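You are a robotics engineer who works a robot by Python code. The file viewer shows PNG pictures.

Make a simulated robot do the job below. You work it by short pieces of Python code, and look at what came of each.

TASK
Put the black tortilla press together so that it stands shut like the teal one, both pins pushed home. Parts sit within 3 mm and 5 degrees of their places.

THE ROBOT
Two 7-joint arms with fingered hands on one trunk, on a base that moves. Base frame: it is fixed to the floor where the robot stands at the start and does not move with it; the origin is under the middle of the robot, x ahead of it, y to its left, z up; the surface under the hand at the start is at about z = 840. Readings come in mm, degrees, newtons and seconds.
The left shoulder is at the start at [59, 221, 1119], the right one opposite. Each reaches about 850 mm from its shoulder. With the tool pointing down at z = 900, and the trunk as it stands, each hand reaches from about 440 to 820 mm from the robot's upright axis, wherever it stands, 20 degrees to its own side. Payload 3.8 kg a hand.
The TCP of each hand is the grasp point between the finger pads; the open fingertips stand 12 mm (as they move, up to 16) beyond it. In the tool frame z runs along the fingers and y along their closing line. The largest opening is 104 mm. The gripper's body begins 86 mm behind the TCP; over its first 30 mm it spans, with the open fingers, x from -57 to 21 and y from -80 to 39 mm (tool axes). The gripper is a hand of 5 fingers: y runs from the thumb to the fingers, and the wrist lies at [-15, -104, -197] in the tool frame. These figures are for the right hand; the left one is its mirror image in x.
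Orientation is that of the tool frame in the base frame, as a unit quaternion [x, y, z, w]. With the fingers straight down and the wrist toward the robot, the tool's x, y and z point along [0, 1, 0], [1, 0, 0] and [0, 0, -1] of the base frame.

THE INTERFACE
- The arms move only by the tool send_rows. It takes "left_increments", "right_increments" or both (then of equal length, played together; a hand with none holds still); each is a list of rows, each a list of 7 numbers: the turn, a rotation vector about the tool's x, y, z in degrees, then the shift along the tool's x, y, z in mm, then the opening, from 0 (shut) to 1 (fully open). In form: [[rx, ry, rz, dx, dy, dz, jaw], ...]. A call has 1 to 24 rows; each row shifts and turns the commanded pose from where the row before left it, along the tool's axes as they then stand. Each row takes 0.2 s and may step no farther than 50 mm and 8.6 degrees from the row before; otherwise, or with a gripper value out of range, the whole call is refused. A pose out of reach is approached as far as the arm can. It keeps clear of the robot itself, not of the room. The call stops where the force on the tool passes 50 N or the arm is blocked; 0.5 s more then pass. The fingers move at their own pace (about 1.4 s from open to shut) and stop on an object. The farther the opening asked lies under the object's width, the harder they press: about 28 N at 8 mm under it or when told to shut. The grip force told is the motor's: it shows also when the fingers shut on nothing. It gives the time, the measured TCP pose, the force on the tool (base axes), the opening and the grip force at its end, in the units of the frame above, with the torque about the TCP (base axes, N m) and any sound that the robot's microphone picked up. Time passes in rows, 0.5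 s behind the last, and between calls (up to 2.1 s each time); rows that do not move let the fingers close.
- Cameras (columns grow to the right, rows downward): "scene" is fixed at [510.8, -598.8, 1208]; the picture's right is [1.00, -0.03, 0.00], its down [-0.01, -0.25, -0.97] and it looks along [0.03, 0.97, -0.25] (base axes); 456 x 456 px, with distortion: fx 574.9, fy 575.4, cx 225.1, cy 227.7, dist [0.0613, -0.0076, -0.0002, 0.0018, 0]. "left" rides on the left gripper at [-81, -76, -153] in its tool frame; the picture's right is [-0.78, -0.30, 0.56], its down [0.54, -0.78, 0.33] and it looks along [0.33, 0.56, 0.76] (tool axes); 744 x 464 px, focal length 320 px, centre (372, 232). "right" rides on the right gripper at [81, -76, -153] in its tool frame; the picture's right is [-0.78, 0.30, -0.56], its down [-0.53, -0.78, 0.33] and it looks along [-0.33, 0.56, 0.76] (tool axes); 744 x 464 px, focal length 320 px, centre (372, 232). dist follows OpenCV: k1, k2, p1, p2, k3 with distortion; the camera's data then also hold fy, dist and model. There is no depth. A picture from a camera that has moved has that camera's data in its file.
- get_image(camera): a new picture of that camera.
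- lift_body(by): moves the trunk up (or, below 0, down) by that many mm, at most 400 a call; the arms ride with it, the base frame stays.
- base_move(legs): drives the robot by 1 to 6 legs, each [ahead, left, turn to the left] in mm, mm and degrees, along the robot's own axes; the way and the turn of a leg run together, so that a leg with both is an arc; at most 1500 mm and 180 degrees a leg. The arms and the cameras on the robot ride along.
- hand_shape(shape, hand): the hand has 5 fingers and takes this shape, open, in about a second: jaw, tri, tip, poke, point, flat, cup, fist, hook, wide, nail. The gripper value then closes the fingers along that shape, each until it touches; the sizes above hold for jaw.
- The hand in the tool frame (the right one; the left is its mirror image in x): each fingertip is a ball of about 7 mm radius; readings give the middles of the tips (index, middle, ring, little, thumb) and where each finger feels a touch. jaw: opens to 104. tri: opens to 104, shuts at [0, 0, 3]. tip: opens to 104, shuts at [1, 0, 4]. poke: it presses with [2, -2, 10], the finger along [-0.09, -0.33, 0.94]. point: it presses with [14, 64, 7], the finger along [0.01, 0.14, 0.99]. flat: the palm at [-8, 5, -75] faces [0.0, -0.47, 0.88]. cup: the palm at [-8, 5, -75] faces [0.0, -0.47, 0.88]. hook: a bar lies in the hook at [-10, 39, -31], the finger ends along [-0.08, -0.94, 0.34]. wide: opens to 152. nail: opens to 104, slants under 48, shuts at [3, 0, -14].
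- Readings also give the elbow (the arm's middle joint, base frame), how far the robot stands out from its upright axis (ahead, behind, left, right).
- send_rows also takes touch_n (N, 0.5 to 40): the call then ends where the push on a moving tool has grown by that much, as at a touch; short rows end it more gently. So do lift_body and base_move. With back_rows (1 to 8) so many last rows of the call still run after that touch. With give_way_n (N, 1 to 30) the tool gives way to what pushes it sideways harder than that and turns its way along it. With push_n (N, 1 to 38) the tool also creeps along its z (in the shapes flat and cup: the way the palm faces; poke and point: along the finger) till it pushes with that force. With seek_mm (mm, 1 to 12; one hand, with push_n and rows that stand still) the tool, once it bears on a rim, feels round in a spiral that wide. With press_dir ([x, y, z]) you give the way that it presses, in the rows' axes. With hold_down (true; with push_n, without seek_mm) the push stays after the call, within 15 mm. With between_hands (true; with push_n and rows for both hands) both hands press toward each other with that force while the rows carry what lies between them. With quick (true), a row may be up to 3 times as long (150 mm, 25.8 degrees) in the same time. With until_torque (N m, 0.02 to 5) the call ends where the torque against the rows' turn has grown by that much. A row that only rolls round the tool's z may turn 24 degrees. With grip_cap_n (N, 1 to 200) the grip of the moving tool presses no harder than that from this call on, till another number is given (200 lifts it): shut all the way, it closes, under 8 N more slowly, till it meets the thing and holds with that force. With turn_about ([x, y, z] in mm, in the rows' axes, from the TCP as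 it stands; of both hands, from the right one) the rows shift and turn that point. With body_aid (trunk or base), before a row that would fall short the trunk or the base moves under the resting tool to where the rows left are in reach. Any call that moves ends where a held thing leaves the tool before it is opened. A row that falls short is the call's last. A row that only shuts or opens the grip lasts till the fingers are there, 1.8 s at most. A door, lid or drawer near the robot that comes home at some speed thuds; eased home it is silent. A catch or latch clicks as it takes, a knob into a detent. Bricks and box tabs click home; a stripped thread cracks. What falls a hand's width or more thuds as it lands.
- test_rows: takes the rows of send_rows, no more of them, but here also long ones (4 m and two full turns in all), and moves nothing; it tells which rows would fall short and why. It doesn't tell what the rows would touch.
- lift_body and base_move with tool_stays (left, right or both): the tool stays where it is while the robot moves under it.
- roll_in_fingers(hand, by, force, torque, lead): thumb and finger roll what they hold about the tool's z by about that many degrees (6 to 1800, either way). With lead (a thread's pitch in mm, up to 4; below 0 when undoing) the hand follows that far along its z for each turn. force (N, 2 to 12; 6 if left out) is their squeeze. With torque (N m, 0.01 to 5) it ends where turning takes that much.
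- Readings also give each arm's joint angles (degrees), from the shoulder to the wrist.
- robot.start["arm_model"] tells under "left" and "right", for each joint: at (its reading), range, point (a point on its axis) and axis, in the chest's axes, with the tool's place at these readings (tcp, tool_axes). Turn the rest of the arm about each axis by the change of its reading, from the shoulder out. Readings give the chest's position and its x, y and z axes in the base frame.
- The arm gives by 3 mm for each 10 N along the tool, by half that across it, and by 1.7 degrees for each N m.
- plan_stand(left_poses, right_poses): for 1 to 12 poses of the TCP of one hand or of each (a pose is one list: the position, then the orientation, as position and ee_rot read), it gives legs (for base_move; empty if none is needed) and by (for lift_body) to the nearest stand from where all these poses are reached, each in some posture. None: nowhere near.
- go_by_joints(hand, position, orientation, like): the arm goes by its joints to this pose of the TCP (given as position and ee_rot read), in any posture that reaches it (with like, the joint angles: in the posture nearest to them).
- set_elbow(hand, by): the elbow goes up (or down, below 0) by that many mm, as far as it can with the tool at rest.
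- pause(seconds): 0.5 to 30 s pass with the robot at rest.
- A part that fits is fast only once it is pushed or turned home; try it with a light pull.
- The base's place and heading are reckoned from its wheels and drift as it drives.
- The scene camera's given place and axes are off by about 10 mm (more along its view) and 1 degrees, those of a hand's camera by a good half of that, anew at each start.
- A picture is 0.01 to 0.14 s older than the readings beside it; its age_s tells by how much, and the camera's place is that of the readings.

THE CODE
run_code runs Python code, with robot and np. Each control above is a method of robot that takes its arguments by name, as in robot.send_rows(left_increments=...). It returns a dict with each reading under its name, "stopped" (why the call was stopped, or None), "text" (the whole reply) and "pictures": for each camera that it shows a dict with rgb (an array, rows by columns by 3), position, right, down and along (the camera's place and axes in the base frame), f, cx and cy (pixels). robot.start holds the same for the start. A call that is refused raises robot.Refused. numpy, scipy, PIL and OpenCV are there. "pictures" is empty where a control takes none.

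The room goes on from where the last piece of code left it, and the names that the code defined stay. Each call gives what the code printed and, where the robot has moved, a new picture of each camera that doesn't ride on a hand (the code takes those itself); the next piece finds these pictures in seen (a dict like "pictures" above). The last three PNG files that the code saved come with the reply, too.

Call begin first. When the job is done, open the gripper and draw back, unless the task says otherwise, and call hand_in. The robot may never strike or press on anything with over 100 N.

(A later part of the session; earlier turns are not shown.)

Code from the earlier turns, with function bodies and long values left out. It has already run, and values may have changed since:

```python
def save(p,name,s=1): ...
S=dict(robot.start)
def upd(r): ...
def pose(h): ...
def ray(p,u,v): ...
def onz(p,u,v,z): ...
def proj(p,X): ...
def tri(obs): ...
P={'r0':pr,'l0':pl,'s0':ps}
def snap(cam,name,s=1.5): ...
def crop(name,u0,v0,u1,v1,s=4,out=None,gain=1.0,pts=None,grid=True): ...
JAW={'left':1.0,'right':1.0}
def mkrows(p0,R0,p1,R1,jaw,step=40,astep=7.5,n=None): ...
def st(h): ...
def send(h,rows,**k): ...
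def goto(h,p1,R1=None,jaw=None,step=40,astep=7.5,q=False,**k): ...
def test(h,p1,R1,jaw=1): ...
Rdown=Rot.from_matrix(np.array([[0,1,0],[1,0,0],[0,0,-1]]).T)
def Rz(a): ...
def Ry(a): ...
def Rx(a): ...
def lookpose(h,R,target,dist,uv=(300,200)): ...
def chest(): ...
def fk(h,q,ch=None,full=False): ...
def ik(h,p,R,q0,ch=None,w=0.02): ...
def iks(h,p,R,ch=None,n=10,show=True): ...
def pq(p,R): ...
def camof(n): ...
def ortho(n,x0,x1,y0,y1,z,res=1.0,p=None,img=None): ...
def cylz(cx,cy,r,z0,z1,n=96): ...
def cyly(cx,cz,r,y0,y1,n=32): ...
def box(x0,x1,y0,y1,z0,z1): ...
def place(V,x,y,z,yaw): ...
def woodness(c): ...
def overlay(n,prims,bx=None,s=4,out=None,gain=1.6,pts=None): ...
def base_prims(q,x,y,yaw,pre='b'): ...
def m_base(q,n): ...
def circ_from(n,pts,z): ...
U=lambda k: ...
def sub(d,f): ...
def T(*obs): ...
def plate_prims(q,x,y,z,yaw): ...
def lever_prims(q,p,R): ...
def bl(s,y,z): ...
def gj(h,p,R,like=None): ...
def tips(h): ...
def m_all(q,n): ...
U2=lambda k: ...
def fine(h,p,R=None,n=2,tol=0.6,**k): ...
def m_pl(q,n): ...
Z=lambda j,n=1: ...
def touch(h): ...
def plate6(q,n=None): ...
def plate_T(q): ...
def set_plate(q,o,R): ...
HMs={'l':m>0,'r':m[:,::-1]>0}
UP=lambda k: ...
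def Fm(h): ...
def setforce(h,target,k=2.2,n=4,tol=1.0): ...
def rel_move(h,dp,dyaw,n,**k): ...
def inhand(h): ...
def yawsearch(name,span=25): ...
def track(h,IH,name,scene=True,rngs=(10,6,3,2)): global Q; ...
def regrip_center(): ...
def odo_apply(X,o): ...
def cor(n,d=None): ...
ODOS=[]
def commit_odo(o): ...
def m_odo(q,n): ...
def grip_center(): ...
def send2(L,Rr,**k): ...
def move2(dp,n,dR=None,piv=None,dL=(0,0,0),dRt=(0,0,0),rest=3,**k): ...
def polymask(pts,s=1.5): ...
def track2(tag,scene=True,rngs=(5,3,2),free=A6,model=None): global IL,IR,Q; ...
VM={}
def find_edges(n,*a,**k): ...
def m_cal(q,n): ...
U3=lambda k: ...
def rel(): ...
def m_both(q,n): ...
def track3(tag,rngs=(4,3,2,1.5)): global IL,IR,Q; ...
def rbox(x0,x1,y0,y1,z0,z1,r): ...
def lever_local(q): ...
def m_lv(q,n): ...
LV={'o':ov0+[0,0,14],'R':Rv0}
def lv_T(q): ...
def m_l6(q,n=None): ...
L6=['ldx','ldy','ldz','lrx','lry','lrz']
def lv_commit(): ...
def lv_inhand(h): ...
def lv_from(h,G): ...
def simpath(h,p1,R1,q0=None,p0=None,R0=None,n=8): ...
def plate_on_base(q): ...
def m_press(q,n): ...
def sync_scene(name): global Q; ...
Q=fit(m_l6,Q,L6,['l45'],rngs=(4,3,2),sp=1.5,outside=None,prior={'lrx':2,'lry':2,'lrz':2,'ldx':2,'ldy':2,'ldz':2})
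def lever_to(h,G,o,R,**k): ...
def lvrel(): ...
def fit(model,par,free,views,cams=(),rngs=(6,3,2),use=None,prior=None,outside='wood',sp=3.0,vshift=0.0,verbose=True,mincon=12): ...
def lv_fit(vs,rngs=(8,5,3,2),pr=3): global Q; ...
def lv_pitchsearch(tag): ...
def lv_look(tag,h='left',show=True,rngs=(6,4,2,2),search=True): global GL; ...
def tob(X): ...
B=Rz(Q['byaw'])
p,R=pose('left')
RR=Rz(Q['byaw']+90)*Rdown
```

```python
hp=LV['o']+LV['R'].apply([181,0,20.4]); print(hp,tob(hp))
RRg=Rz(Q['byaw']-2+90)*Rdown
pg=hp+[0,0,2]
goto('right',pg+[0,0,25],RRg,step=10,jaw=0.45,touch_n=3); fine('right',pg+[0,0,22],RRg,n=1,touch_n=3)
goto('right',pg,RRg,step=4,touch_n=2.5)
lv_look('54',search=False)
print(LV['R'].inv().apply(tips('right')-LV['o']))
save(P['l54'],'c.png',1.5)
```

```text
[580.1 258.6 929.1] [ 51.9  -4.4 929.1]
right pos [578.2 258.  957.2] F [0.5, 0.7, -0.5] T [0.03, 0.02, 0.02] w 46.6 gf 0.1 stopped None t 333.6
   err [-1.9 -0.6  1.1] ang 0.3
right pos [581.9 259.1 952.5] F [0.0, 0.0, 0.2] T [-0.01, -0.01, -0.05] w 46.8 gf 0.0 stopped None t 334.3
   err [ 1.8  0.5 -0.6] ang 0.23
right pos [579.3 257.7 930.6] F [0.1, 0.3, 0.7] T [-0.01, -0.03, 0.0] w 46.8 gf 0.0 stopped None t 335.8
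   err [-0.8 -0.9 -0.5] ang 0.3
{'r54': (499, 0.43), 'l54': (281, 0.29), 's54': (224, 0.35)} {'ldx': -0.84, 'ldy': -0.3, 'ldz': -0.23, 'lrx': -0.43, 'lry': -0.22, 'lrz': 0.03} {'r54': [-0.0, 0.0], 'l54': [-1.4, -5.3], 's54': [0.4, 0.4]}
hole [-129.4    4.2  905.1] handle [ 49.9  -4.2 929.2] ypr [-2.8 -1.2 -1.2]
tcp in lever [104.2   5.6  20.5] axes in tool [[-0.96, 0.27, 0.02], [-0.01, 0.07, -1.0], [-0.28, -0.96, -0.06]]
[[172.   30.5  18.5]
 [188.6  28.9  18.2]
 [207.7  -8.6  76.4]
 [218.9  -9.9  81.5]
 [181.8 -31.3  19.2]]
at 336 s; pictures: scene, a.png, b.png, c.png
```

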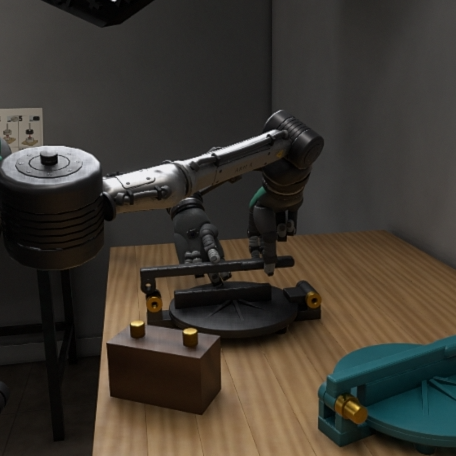

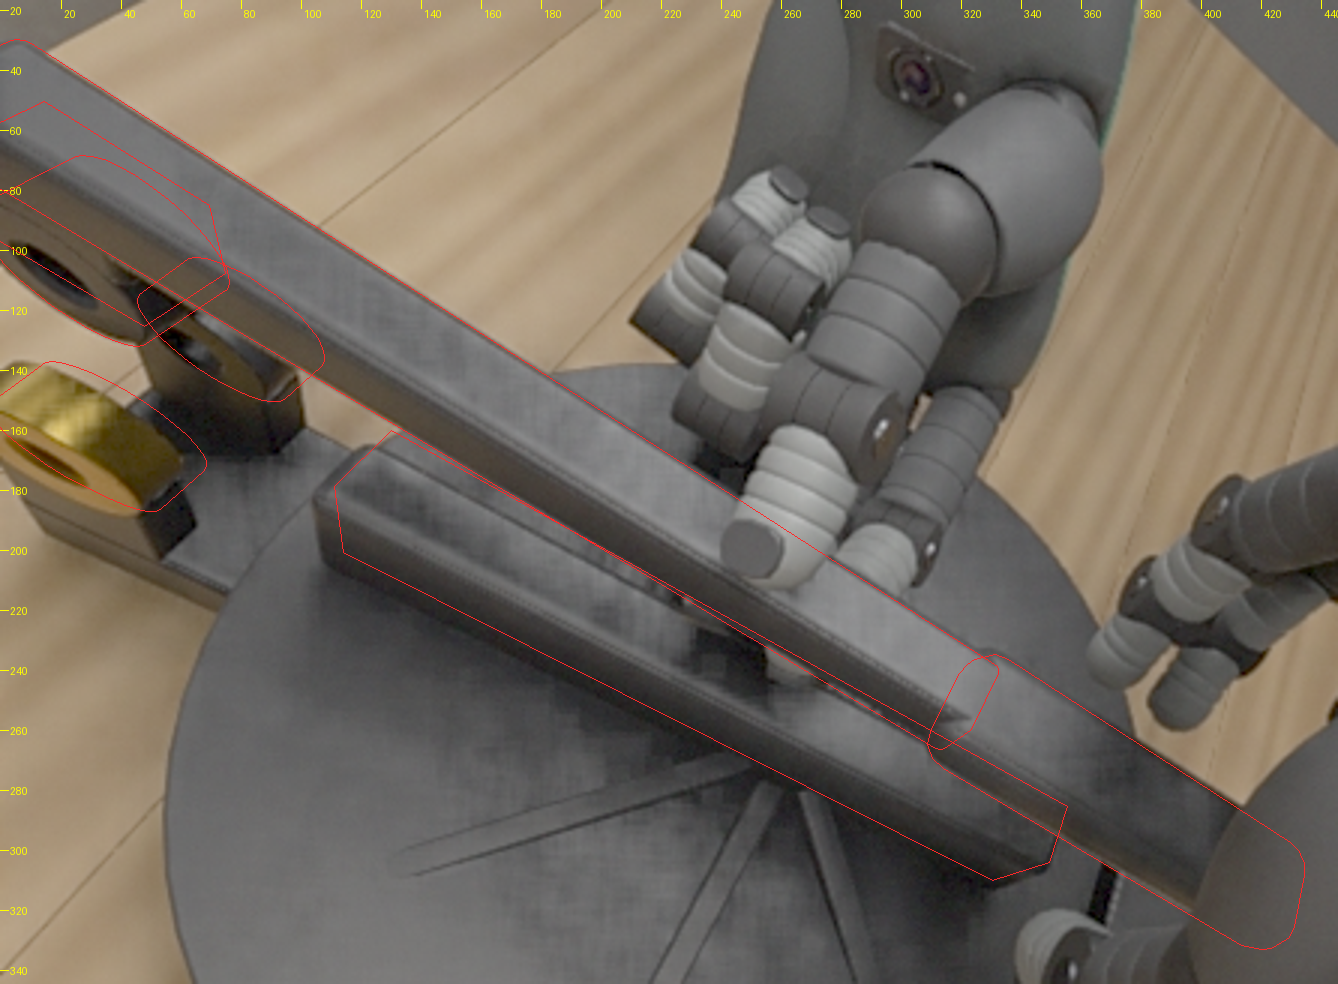

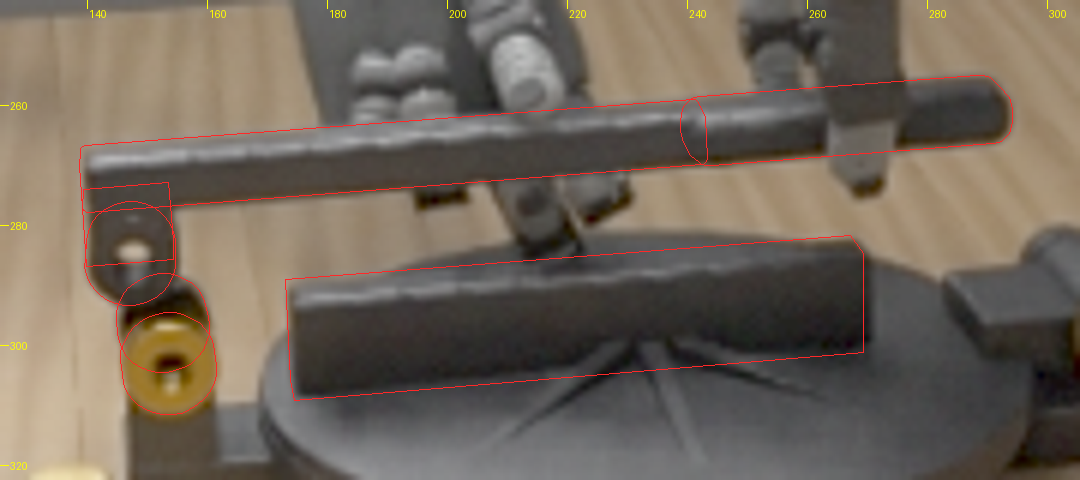

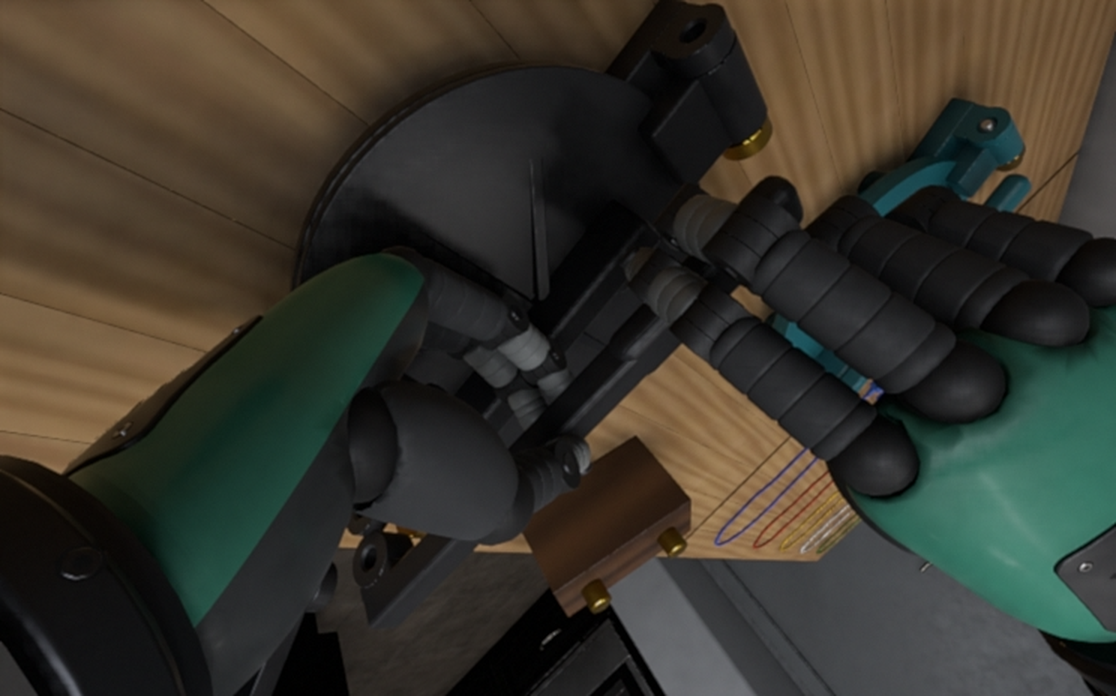

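```python
send('right',Z(.36)+Z(.28)+Z(.23)); send('right',Z(.18)+Z(.12,3)); st('right'); touch('right'); st('left'); touch('left')
def m_lp(q,n):
    d=m_press(q,n); d.update(m_l6(q))
    if n and n[0]=='s': d={k:odo_apply(V,[q['ox'],q['oy'],0]) for k,V in d.items()}
    return d
U4=lambda k:k in('pdisc','bne1','bne2','bnp1','bnp2','bnb','plug','bfe1','vlug','vbar','vhand','vneck')
LH=polymask([(300,0),(540,0),(480,330),(400,370),(330,300),(300,180)])
def lp_look(tag,rngs=(5,3,2,2),lm=True):
    global Q
    snap('right','r'+tag,0); snap('scene','s'+tag,0); VM['r'+tag]=HMs['r']|(LH if lm else False)|polymask([(530,330),(640,330),(640,420),(530,420)])
    Q.update(ox=0,oy=0)
    Q=fit(m_lp,Q,L6+['bx','by','byaw','ox','oy'],['r'+tag,'s'+tag],rngs=rngs,sp=1.5,outside=None,use=U4,prior={**{k:3 for k in L6},'ox':2,'oy':2,'byaw':.3},vshift={'r':0.,'s':0.05},mincon=8)
    lv_commit(); ODOS.append(np.array([-Q['ox'],-Q['oy'],0])); Q.update(ox=0,oy=0); out=lvrel()
    d=sub(m_lp(Q,0),lambda k:k in('bne1','bne2','prib','pdisc','vlug','vbar','vhand'))
    overlay('r'+tag,d,bx=(0,0,460,340),out='a.png',s=2.6,gain=2); overlay('s'+tag,d,out='b.png',s=6,gain=2); return out
Q['bx']-=2;Q['by']-=1.5
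lp_look('55')
```

```text
right pos [579.4 257.2 930.5] F [0.8, 1.4, -0.4] T [0.0, -0.01, 0.01] w 20.2 gf 27.1 stopped None t 339.3
right tips [[8.0, 18.1, 3.6], [-7.8, 17.6, 3.4], [-25.1, -4.8, -65.5], [-36.6, -6.1, -69.0], [-0.2, -14.0, 2.2]] touch [[7.9, 14.4, 3.9], [-7.4, 12.6, 2.4], None, None, [0.4, -10.5, 1.9]]
left pos [502.1 256.5 927.8] F [-1.2, -0.7, -1.7] T [-0.01, 0.29, -0.05] w 12.7 gf 27.7 stopped None t 339.3
left tips [[-8.0, 15.7, 3.5], [8.4, 11.9, 3.2], [24.8, -3.7, -65.6], [37.5, -4.7, -70.6], [-1.7, -9.4, 2.0]] touch [[-8.5, 11.6, 4.2], [7.2, 8.3, 3.1], None, None, [-1.6, -6.0, 1.9]]
{'r55': (679, 0.24), 's55': (345, 0.45)} {'ldx': -1.86, 'ldy': 1.73, 'ldz': -3.59, 'lrx': -3.86, 'lry': -1.54, 'lrz': -0.97, 'bx': 526.76, 'by': 251.98, 'byaw': 7.39, 'ox': 1.74, 'oy': 3.17} {'r55': [0.0, -0.0], 's55': [0.0, 0.0]}
hole [-128.8    8.2  899.4] handle [ 50.    0.7 927.1] ypr [-3.  -2.4 -5.2]
at 339 s; pictures: scene, a.png, b.png
```

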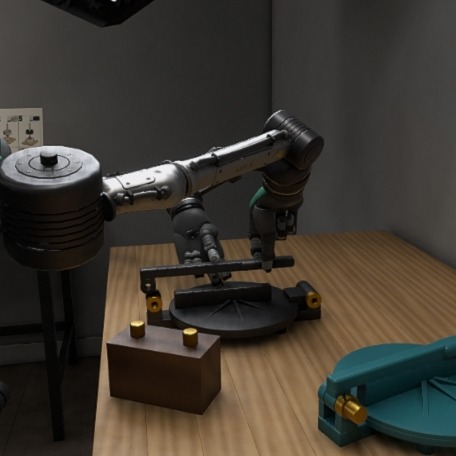

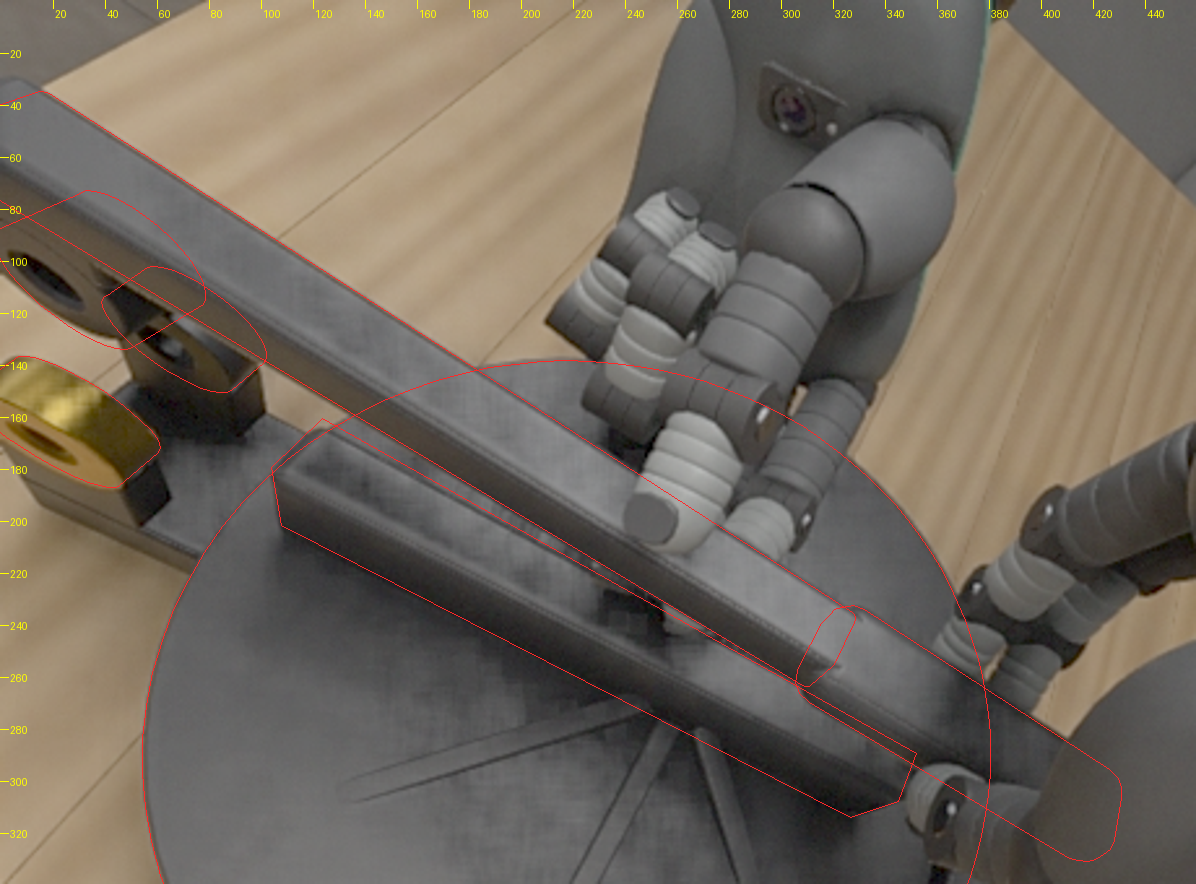

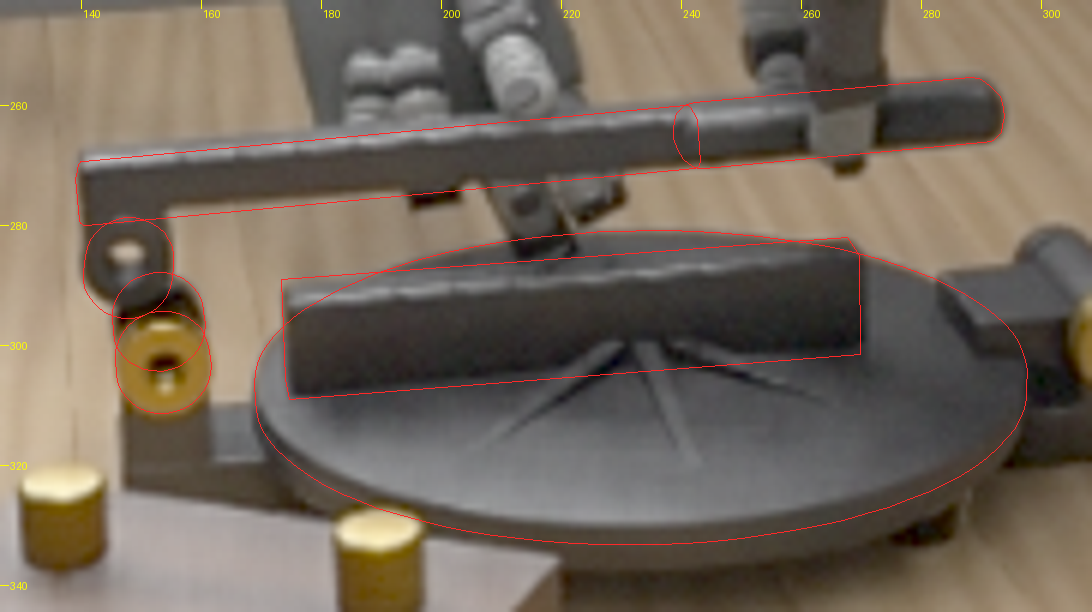

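```python
B=Rz(8.0)
move2([0,0,0],3,dL=(0,0,3),dRt=(0,0,1),rest=2)
move2(B.apply([7,0,0]),6,dL=B.apply([0,-3.2,0]),dRt=B.apply([0,0,0]),rest=3)
snap('right','r56',0); snap('scene','s56',0); snap('left','l56',0)
crop('r56',0,20,160,220,5,out='a.png',gain=2); crop('s56',130,240,300,320,6,out='b.png',gain=2); crop('l56',200,320,340,440,7,out='c.png',gain=2)
```

```text
left [502.2 255.6 930.1] Fm [-1.39, -1.5, -7.38] T [0.0, 0.33, -0.05] w 12.7 27.6
right [578.3 258.1 932. ] Fm [1.84, 1.14, 2.9] T [0.0, -0.02, -0.01] w 20.1 26.8
left [511.  254.2 931.1] Fm [-1.02, 0.48, -8.64] T [-0.03, 0.34, -0.02] w 12.8 28.5
right [585.9 258.3 933.2] Fm [1.29, -0.06, 3.95] T [-0.02, 0.0, -0.03] w 20.0 26.6
at 342 s; pictures: scene, a.png, b.png, c.png
```

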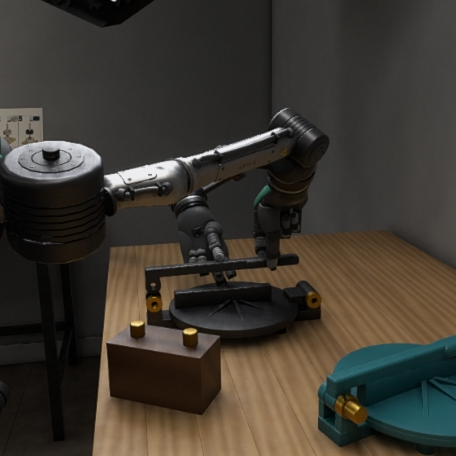

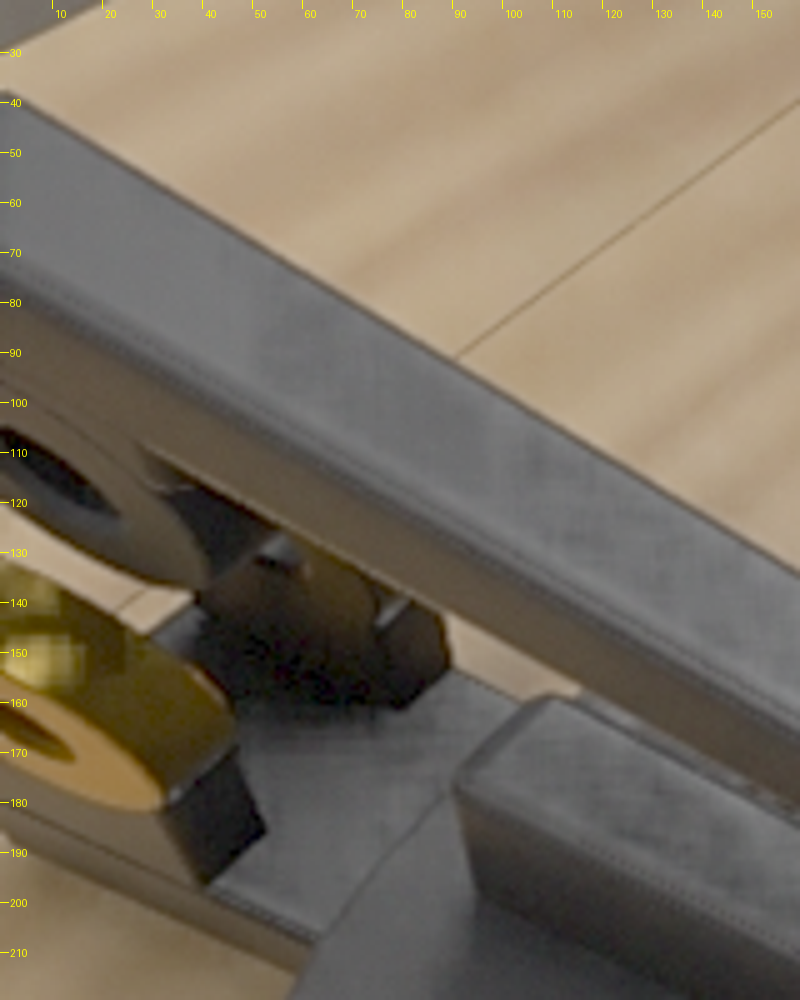

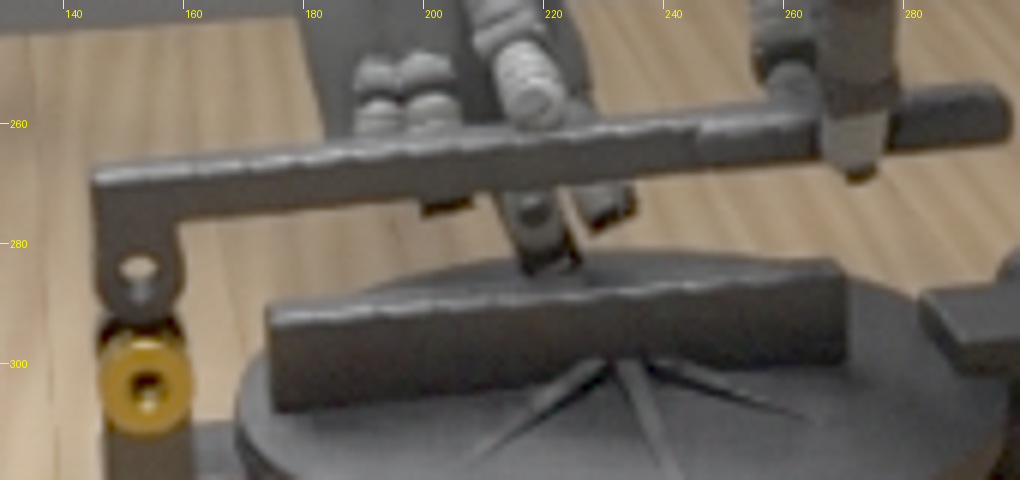

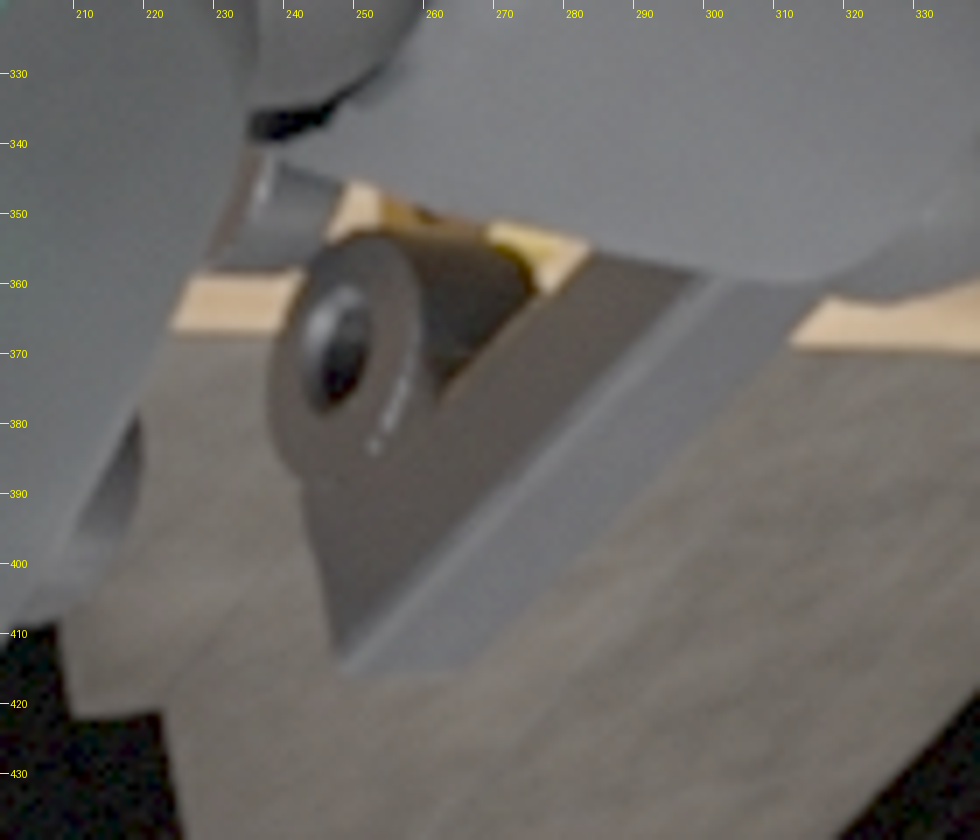

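```python
Q['byaw']=8.0
X,e=T(('r56',10.5,113),('s56',152.7,286)); Y,e2=T(('r56',5,165.5),('s56',153.8,304.3)); print(tob(X),e,tob(Y),e2,'face y rel',tob(X)[1]-tob(Y)[1]-18.84)
X2,e=T(('l56',247.5,369),('r56',10.5,113)); print(tob(X2),e)
```

```text
[-122.5   -2.6  905.4] [2.4, 0.5] [-121.8  -16.2  880.7] [1.2, 0.3] face y rel -5.224130218133817
[-129.4    2.2  895.1] [0.2, 0.3]
at 342 s; pictures: none, as the robot has not moved
```

```python
move2(B.apply([0,-1.0,0]),3,dL=B.apply([0,-0.8,0]),rest=2)
move2(B.apply([1,0,0]),6,dL=(0,0,-2),dRt=(0,0,5),rest=3)
snap('right','r57',0); snap('scene','s57',0); snap('left','l57',0)
crop('r57',0,20,160,220,5,out='a.png',gain=2); crop('s57',130,240,300,320,6,out='b.png',gain=2); crop('l57',200,320,340,440,7,out='c.png',gain=2)
```

```text
left [512.5 253.8 929.7] Fm [-1.83, 0.12, -7.49] T [0.08, 0.32, -0.01] w 12.8 28.0
right [587.2 257.9 932.4] Fm [2.14, -0.56, 3.65] T [-0.04, -0.03, 0.01] w 20.0 26.7
left [511.4 253.5 930.8] Fm [2.85, 0.63, -1.74] T [0.12, 0.28, 0.02] w 13.9 27.7
right [585.4 257.7 936.2] Fm [-2.87, 0.01, 1.72] T [-0.05, -0.03, 0.09] w 20.2 25.7
at 345 s; pictures: scene, a.png, b.png, c.png
```

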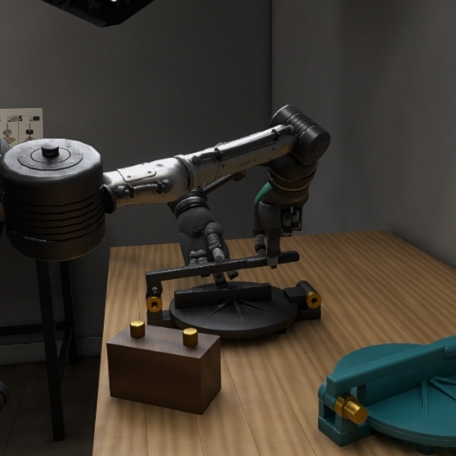

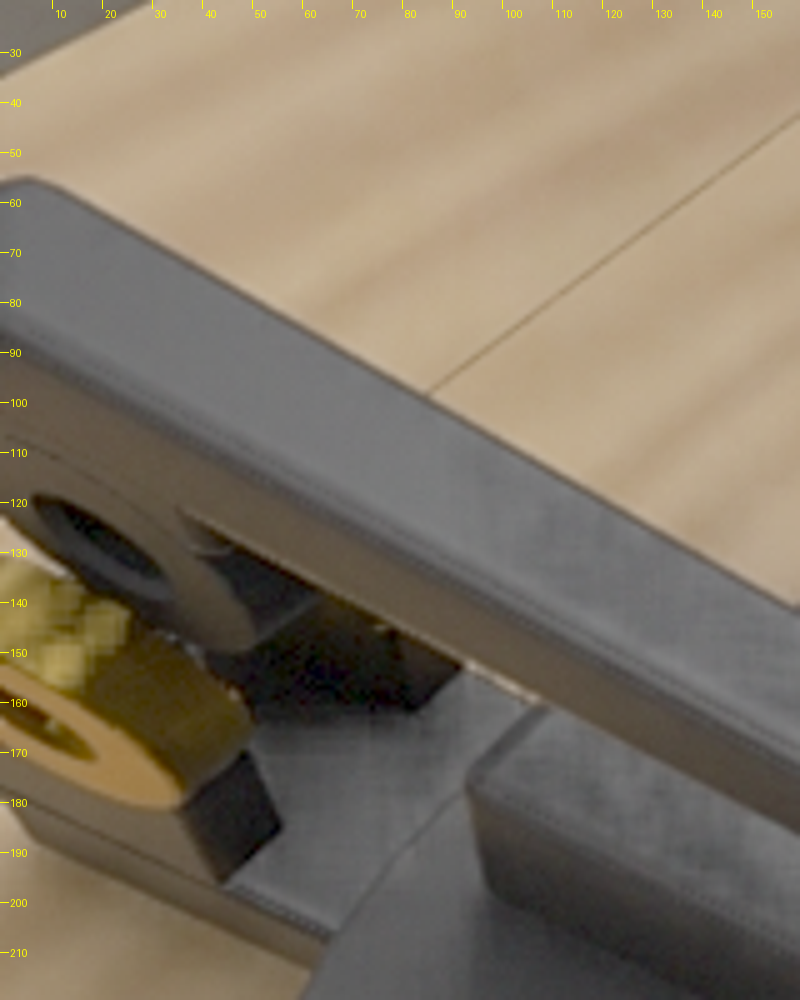

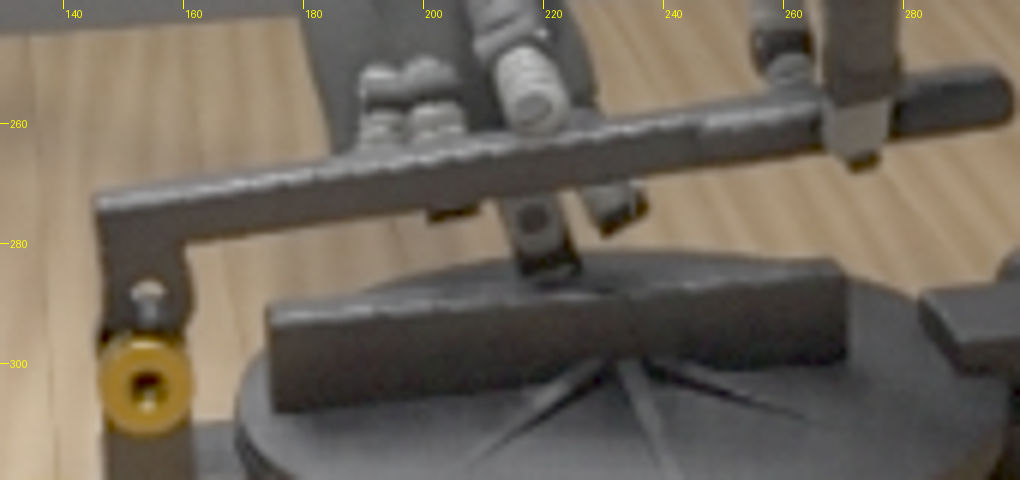

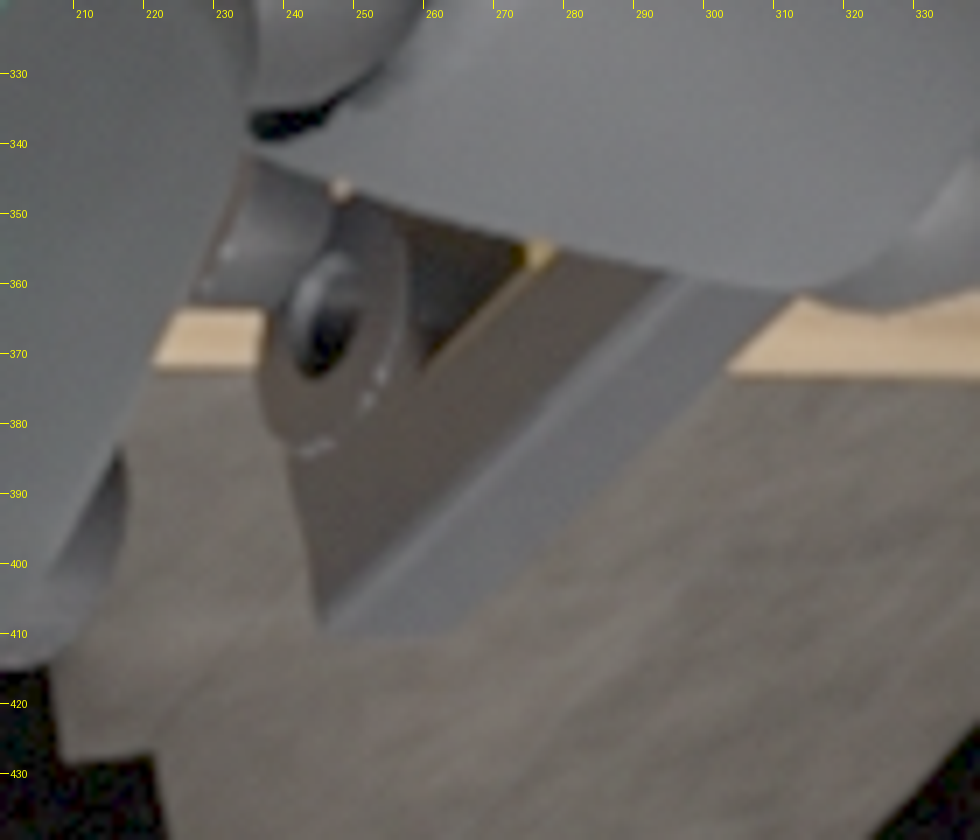

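```python
touch('left'); touch('right')
X,e=T(('r57',19.5,129),('s57',154.2,290.5)); Y,e2=T(('r57',8,164.5),('s57',153.8,304.3)); print(tob(X),e,tob(Y),e2,'face y rel',tob(X)[1]-tob(Y)[1]-18.84)
save(P['l57'],'a.png',1.5); crop('r57',0,0,460,340,2.6,out='b.png',gain=2)
p,R=pose('left'); print(tob(p+R.apply([48,40,-50])),tob(p+R.apply([48,40,-85])))
```

```text
left tips [[-9.3, 15.4, 4.1], [10.6, 12.3, 3.5], [24.8, -3.7, -65.6], [37.5, -4.7, -70.6], [-0.4, -9.6, 1.0]] touch [[-10.7, 13.3, 3.3], [9.1, 8.2, 2.1], None, None, [0.6, -5.0, 2.4]]
right tips [[8.6, 17.7, 3.6], [-9.7, 17.7, 3.3], [-25.1, -4.8, -65.5], [-36.6, -6.1, -69.0], [-0.3, -15.2, 2.4]] touch [[9.1, 13.1, 4.3], [-9.9, 13.9, 2.4], None, None, [0.0, -10.2, 2.7]]
[-120.6   -4.9  898.9] [1.8, 0.4] [-122.   -16.1  880.8] [0.4, 0.1] face y rel -7.660559711961206
[-47.3  56.4 880. ] [-46.6  91.3 881.4]
at 345 s; pictures: a.png, b.png
```

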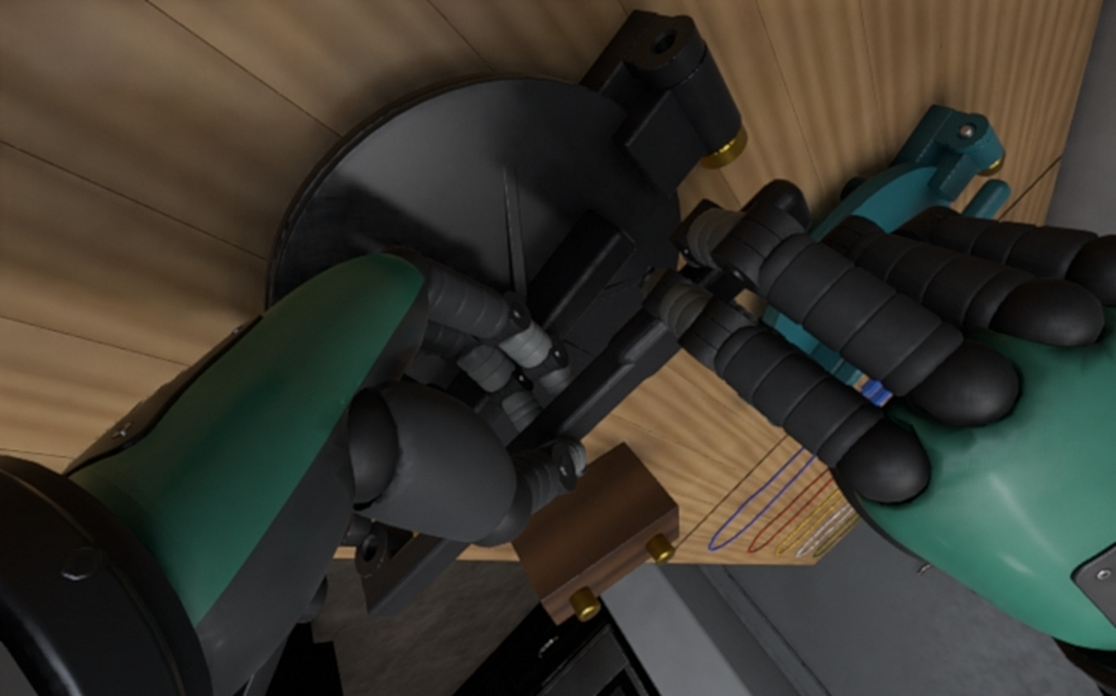

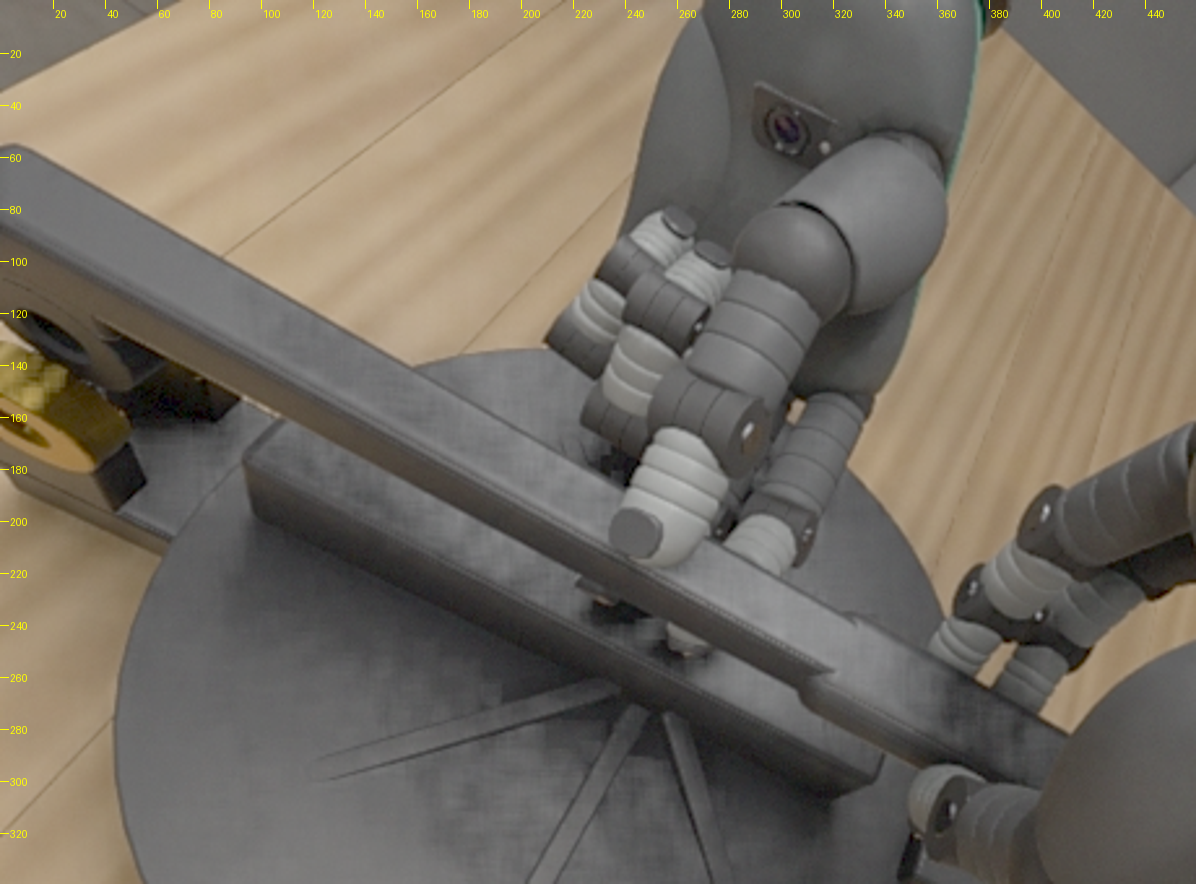

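```python
def move2b(dL,aL,dR,aR,n,rest=3,**k):
    rows={}
    for h,d,a in(('left',dL,aL),('right',dR,aR)):
        p,R=pose(h); rows[h]=mkrows(p,R,p+B.apply(d),B*Ry(-a)*B.inv()*R,JAW[h],n=n)+Z(JAW[h],rest)
    r=send2(rows['left'],rows['right'],**k)
    for h in('left','right'): print(h,tob(pose(h)[0]),'Fm',S.get(h+'_mean force') if rest and not r['stopped'] else S[h+'_contact_force'],'T',S[h+'_torque'],'w',S[h+'_width'],S[h+'_gripper_force'])
    if r['stopped']: print(r['stopped'])
print(tob(pose('left')[0]),tob(pose('right')[0]))
move2b([-3,0,3.5],0,[-3.5,0,11],5,8)
move2b([-4,0,1],1,[-6,0,9],4,8)
snap('right','r58',0); snap('scene','s58',0)
crop('r58',0,0,460,340,2.6,out='a.png',gain=2); crop('s58',130,220,300,320,6,out='b.png',gain=2); touch('left'); touch('right')
```

```text
[-15.    3.6 930.8] [ 58.9  -2.5 936.2]
left [-16.7   2.1 932.4] Fm [1.82, 0.61, -4.27] T [0.05, 0.1, -0.03] w 13.9 27.8
right [ 57.   -3.  946.5] Fm [-2.04, -0.18, -0.07] T [-0.04, -0.09, 0.0] w 19.1 24.0
left [-21.    3.3 933.5] Fm [1.31, 0.1, -2.88] T [0.0, -0.01, 0.02] w 14.2 27.9
right [ 51.6  -2.4 955.8] Fm [-1.41, -0.49, -1.44] T [0.04, -0.04, 0.03] w 19.1 23.7
left tips [[-7.8, 13.9, 3.0], [9.9, 13.3, 2.5], [24.8, -3.7, -65.6], [37.5, -4.7, -70.6], [1.5, -10.1, 0.5]] touch [[-7.7, 9.8, 3.1], [10.8, 8.4, 3.2], None, None, [1.5, -5.1, 2.1]]
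right tips [[8.6, 17.7, 3.6], [-8.5, 17.8, 3.7], [-25.1, -4.8, -65.5], [-36.7, -6.2, -71.1], [1.7, -14.6, 1.3]] touch [[9.7, 12.6, 4.5], [-7.9, 13.5, 2.9], None, None, [1.6, -11.7, 2.2]]
at 350 s; pictures: scene, a.png, b.png
```

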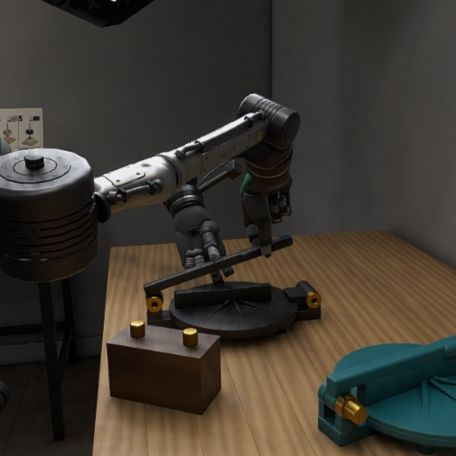

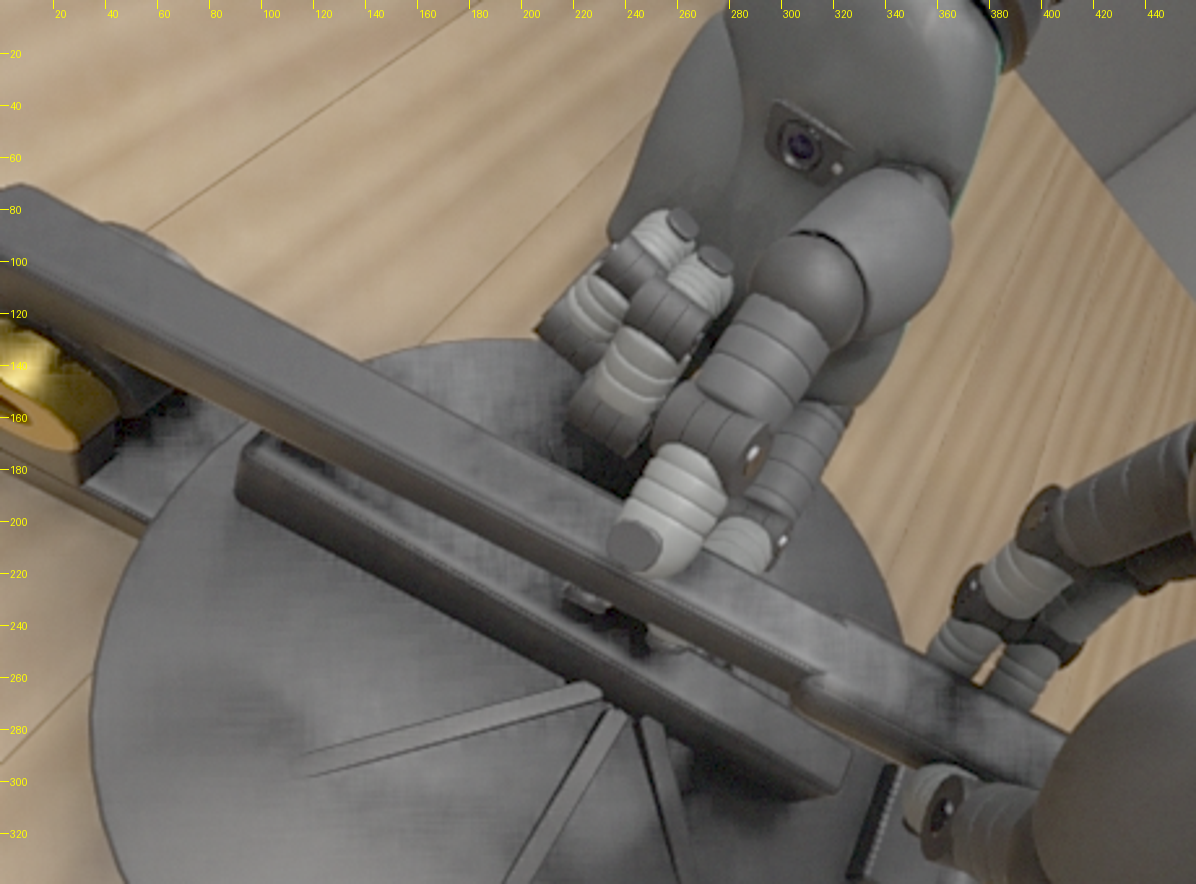

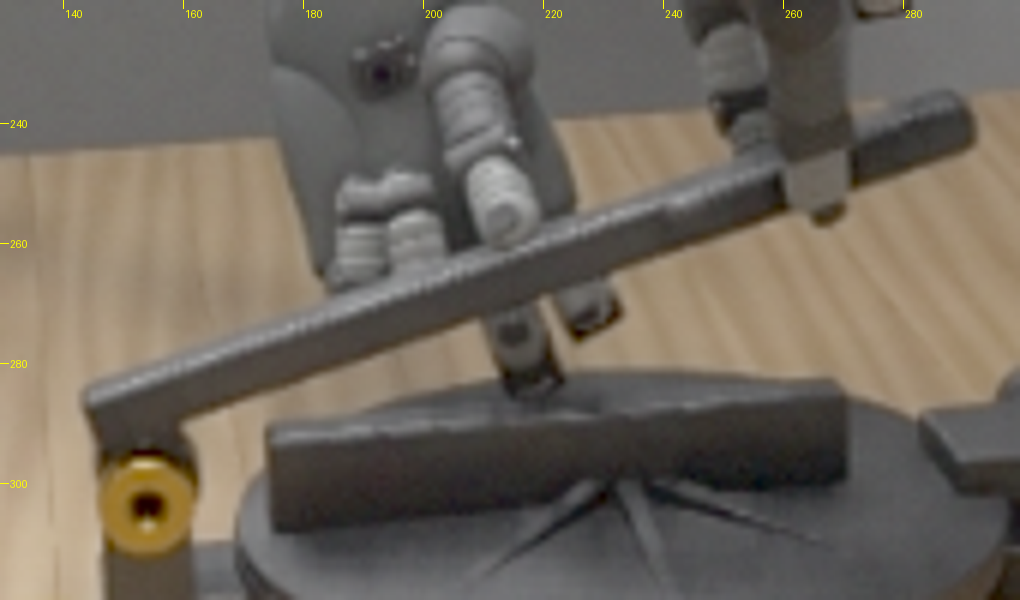

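```python
move2b([-3,0,0],2,[-5,0,7],3,7)
move2b([-1,0,0],0,[-2.5,0,4],1,4)
snap('right','r59',0); snap('scene','s59',0)
crop('r59',0,0,460,340,2.6,out='a.png',gain=2); crop('s59',130,220,300,320,6,out='b.png',gain=2); touch('left'); touch('right')
```

```text
left [-24.8   1.7 933.5] Fm [0.77, -1.64, -1.49] T [0.02, -0.11, -0.02] w 13.5 27.9
right [ 46.2  -3.1 961.7] Fm [-0.89, 0.81, -3.27] T [-0.01, -0.08, 0.02] w 19.1 23.7
left [-24.4   3.  934.6] Fm [-0.15, -1.89, -1.38] T [0.02, -0.15, -0.07] w 13.2 27.6
right [ 43.1  -2.4 966.4] Fm [0.29, 1.37, -3.05] T [-0.02, -0.08, 0.01] w 19.6 24.5
left tips [[-8.9, 13.4, 2.3], [7.6, 14.7, 3.9], [24.8, -3.7, -65.6], [37.5, -4.7, -70.6], [-0.3, -9.6, 1.4]] touch [[-7.9, 9.3, 2.4], [7.1, 10.6, 3.3], None, None, [0.3, -6.2, 1.9]]
right tips [[8.4, 17.6, 4.1], [-9.7, 18.6, 3.3], [-25.1, -4.8, -65.5], [-36.7, -6.2, -71.1], [0.8, -14.9, 1.7]] touch [[8.4, 13.1, 4.9], [-9.2, 12.8, 2.8], None, None, [0.0, -10.8, 1.9]]
at 354 s; pictures: scene, a.png, b.png
```

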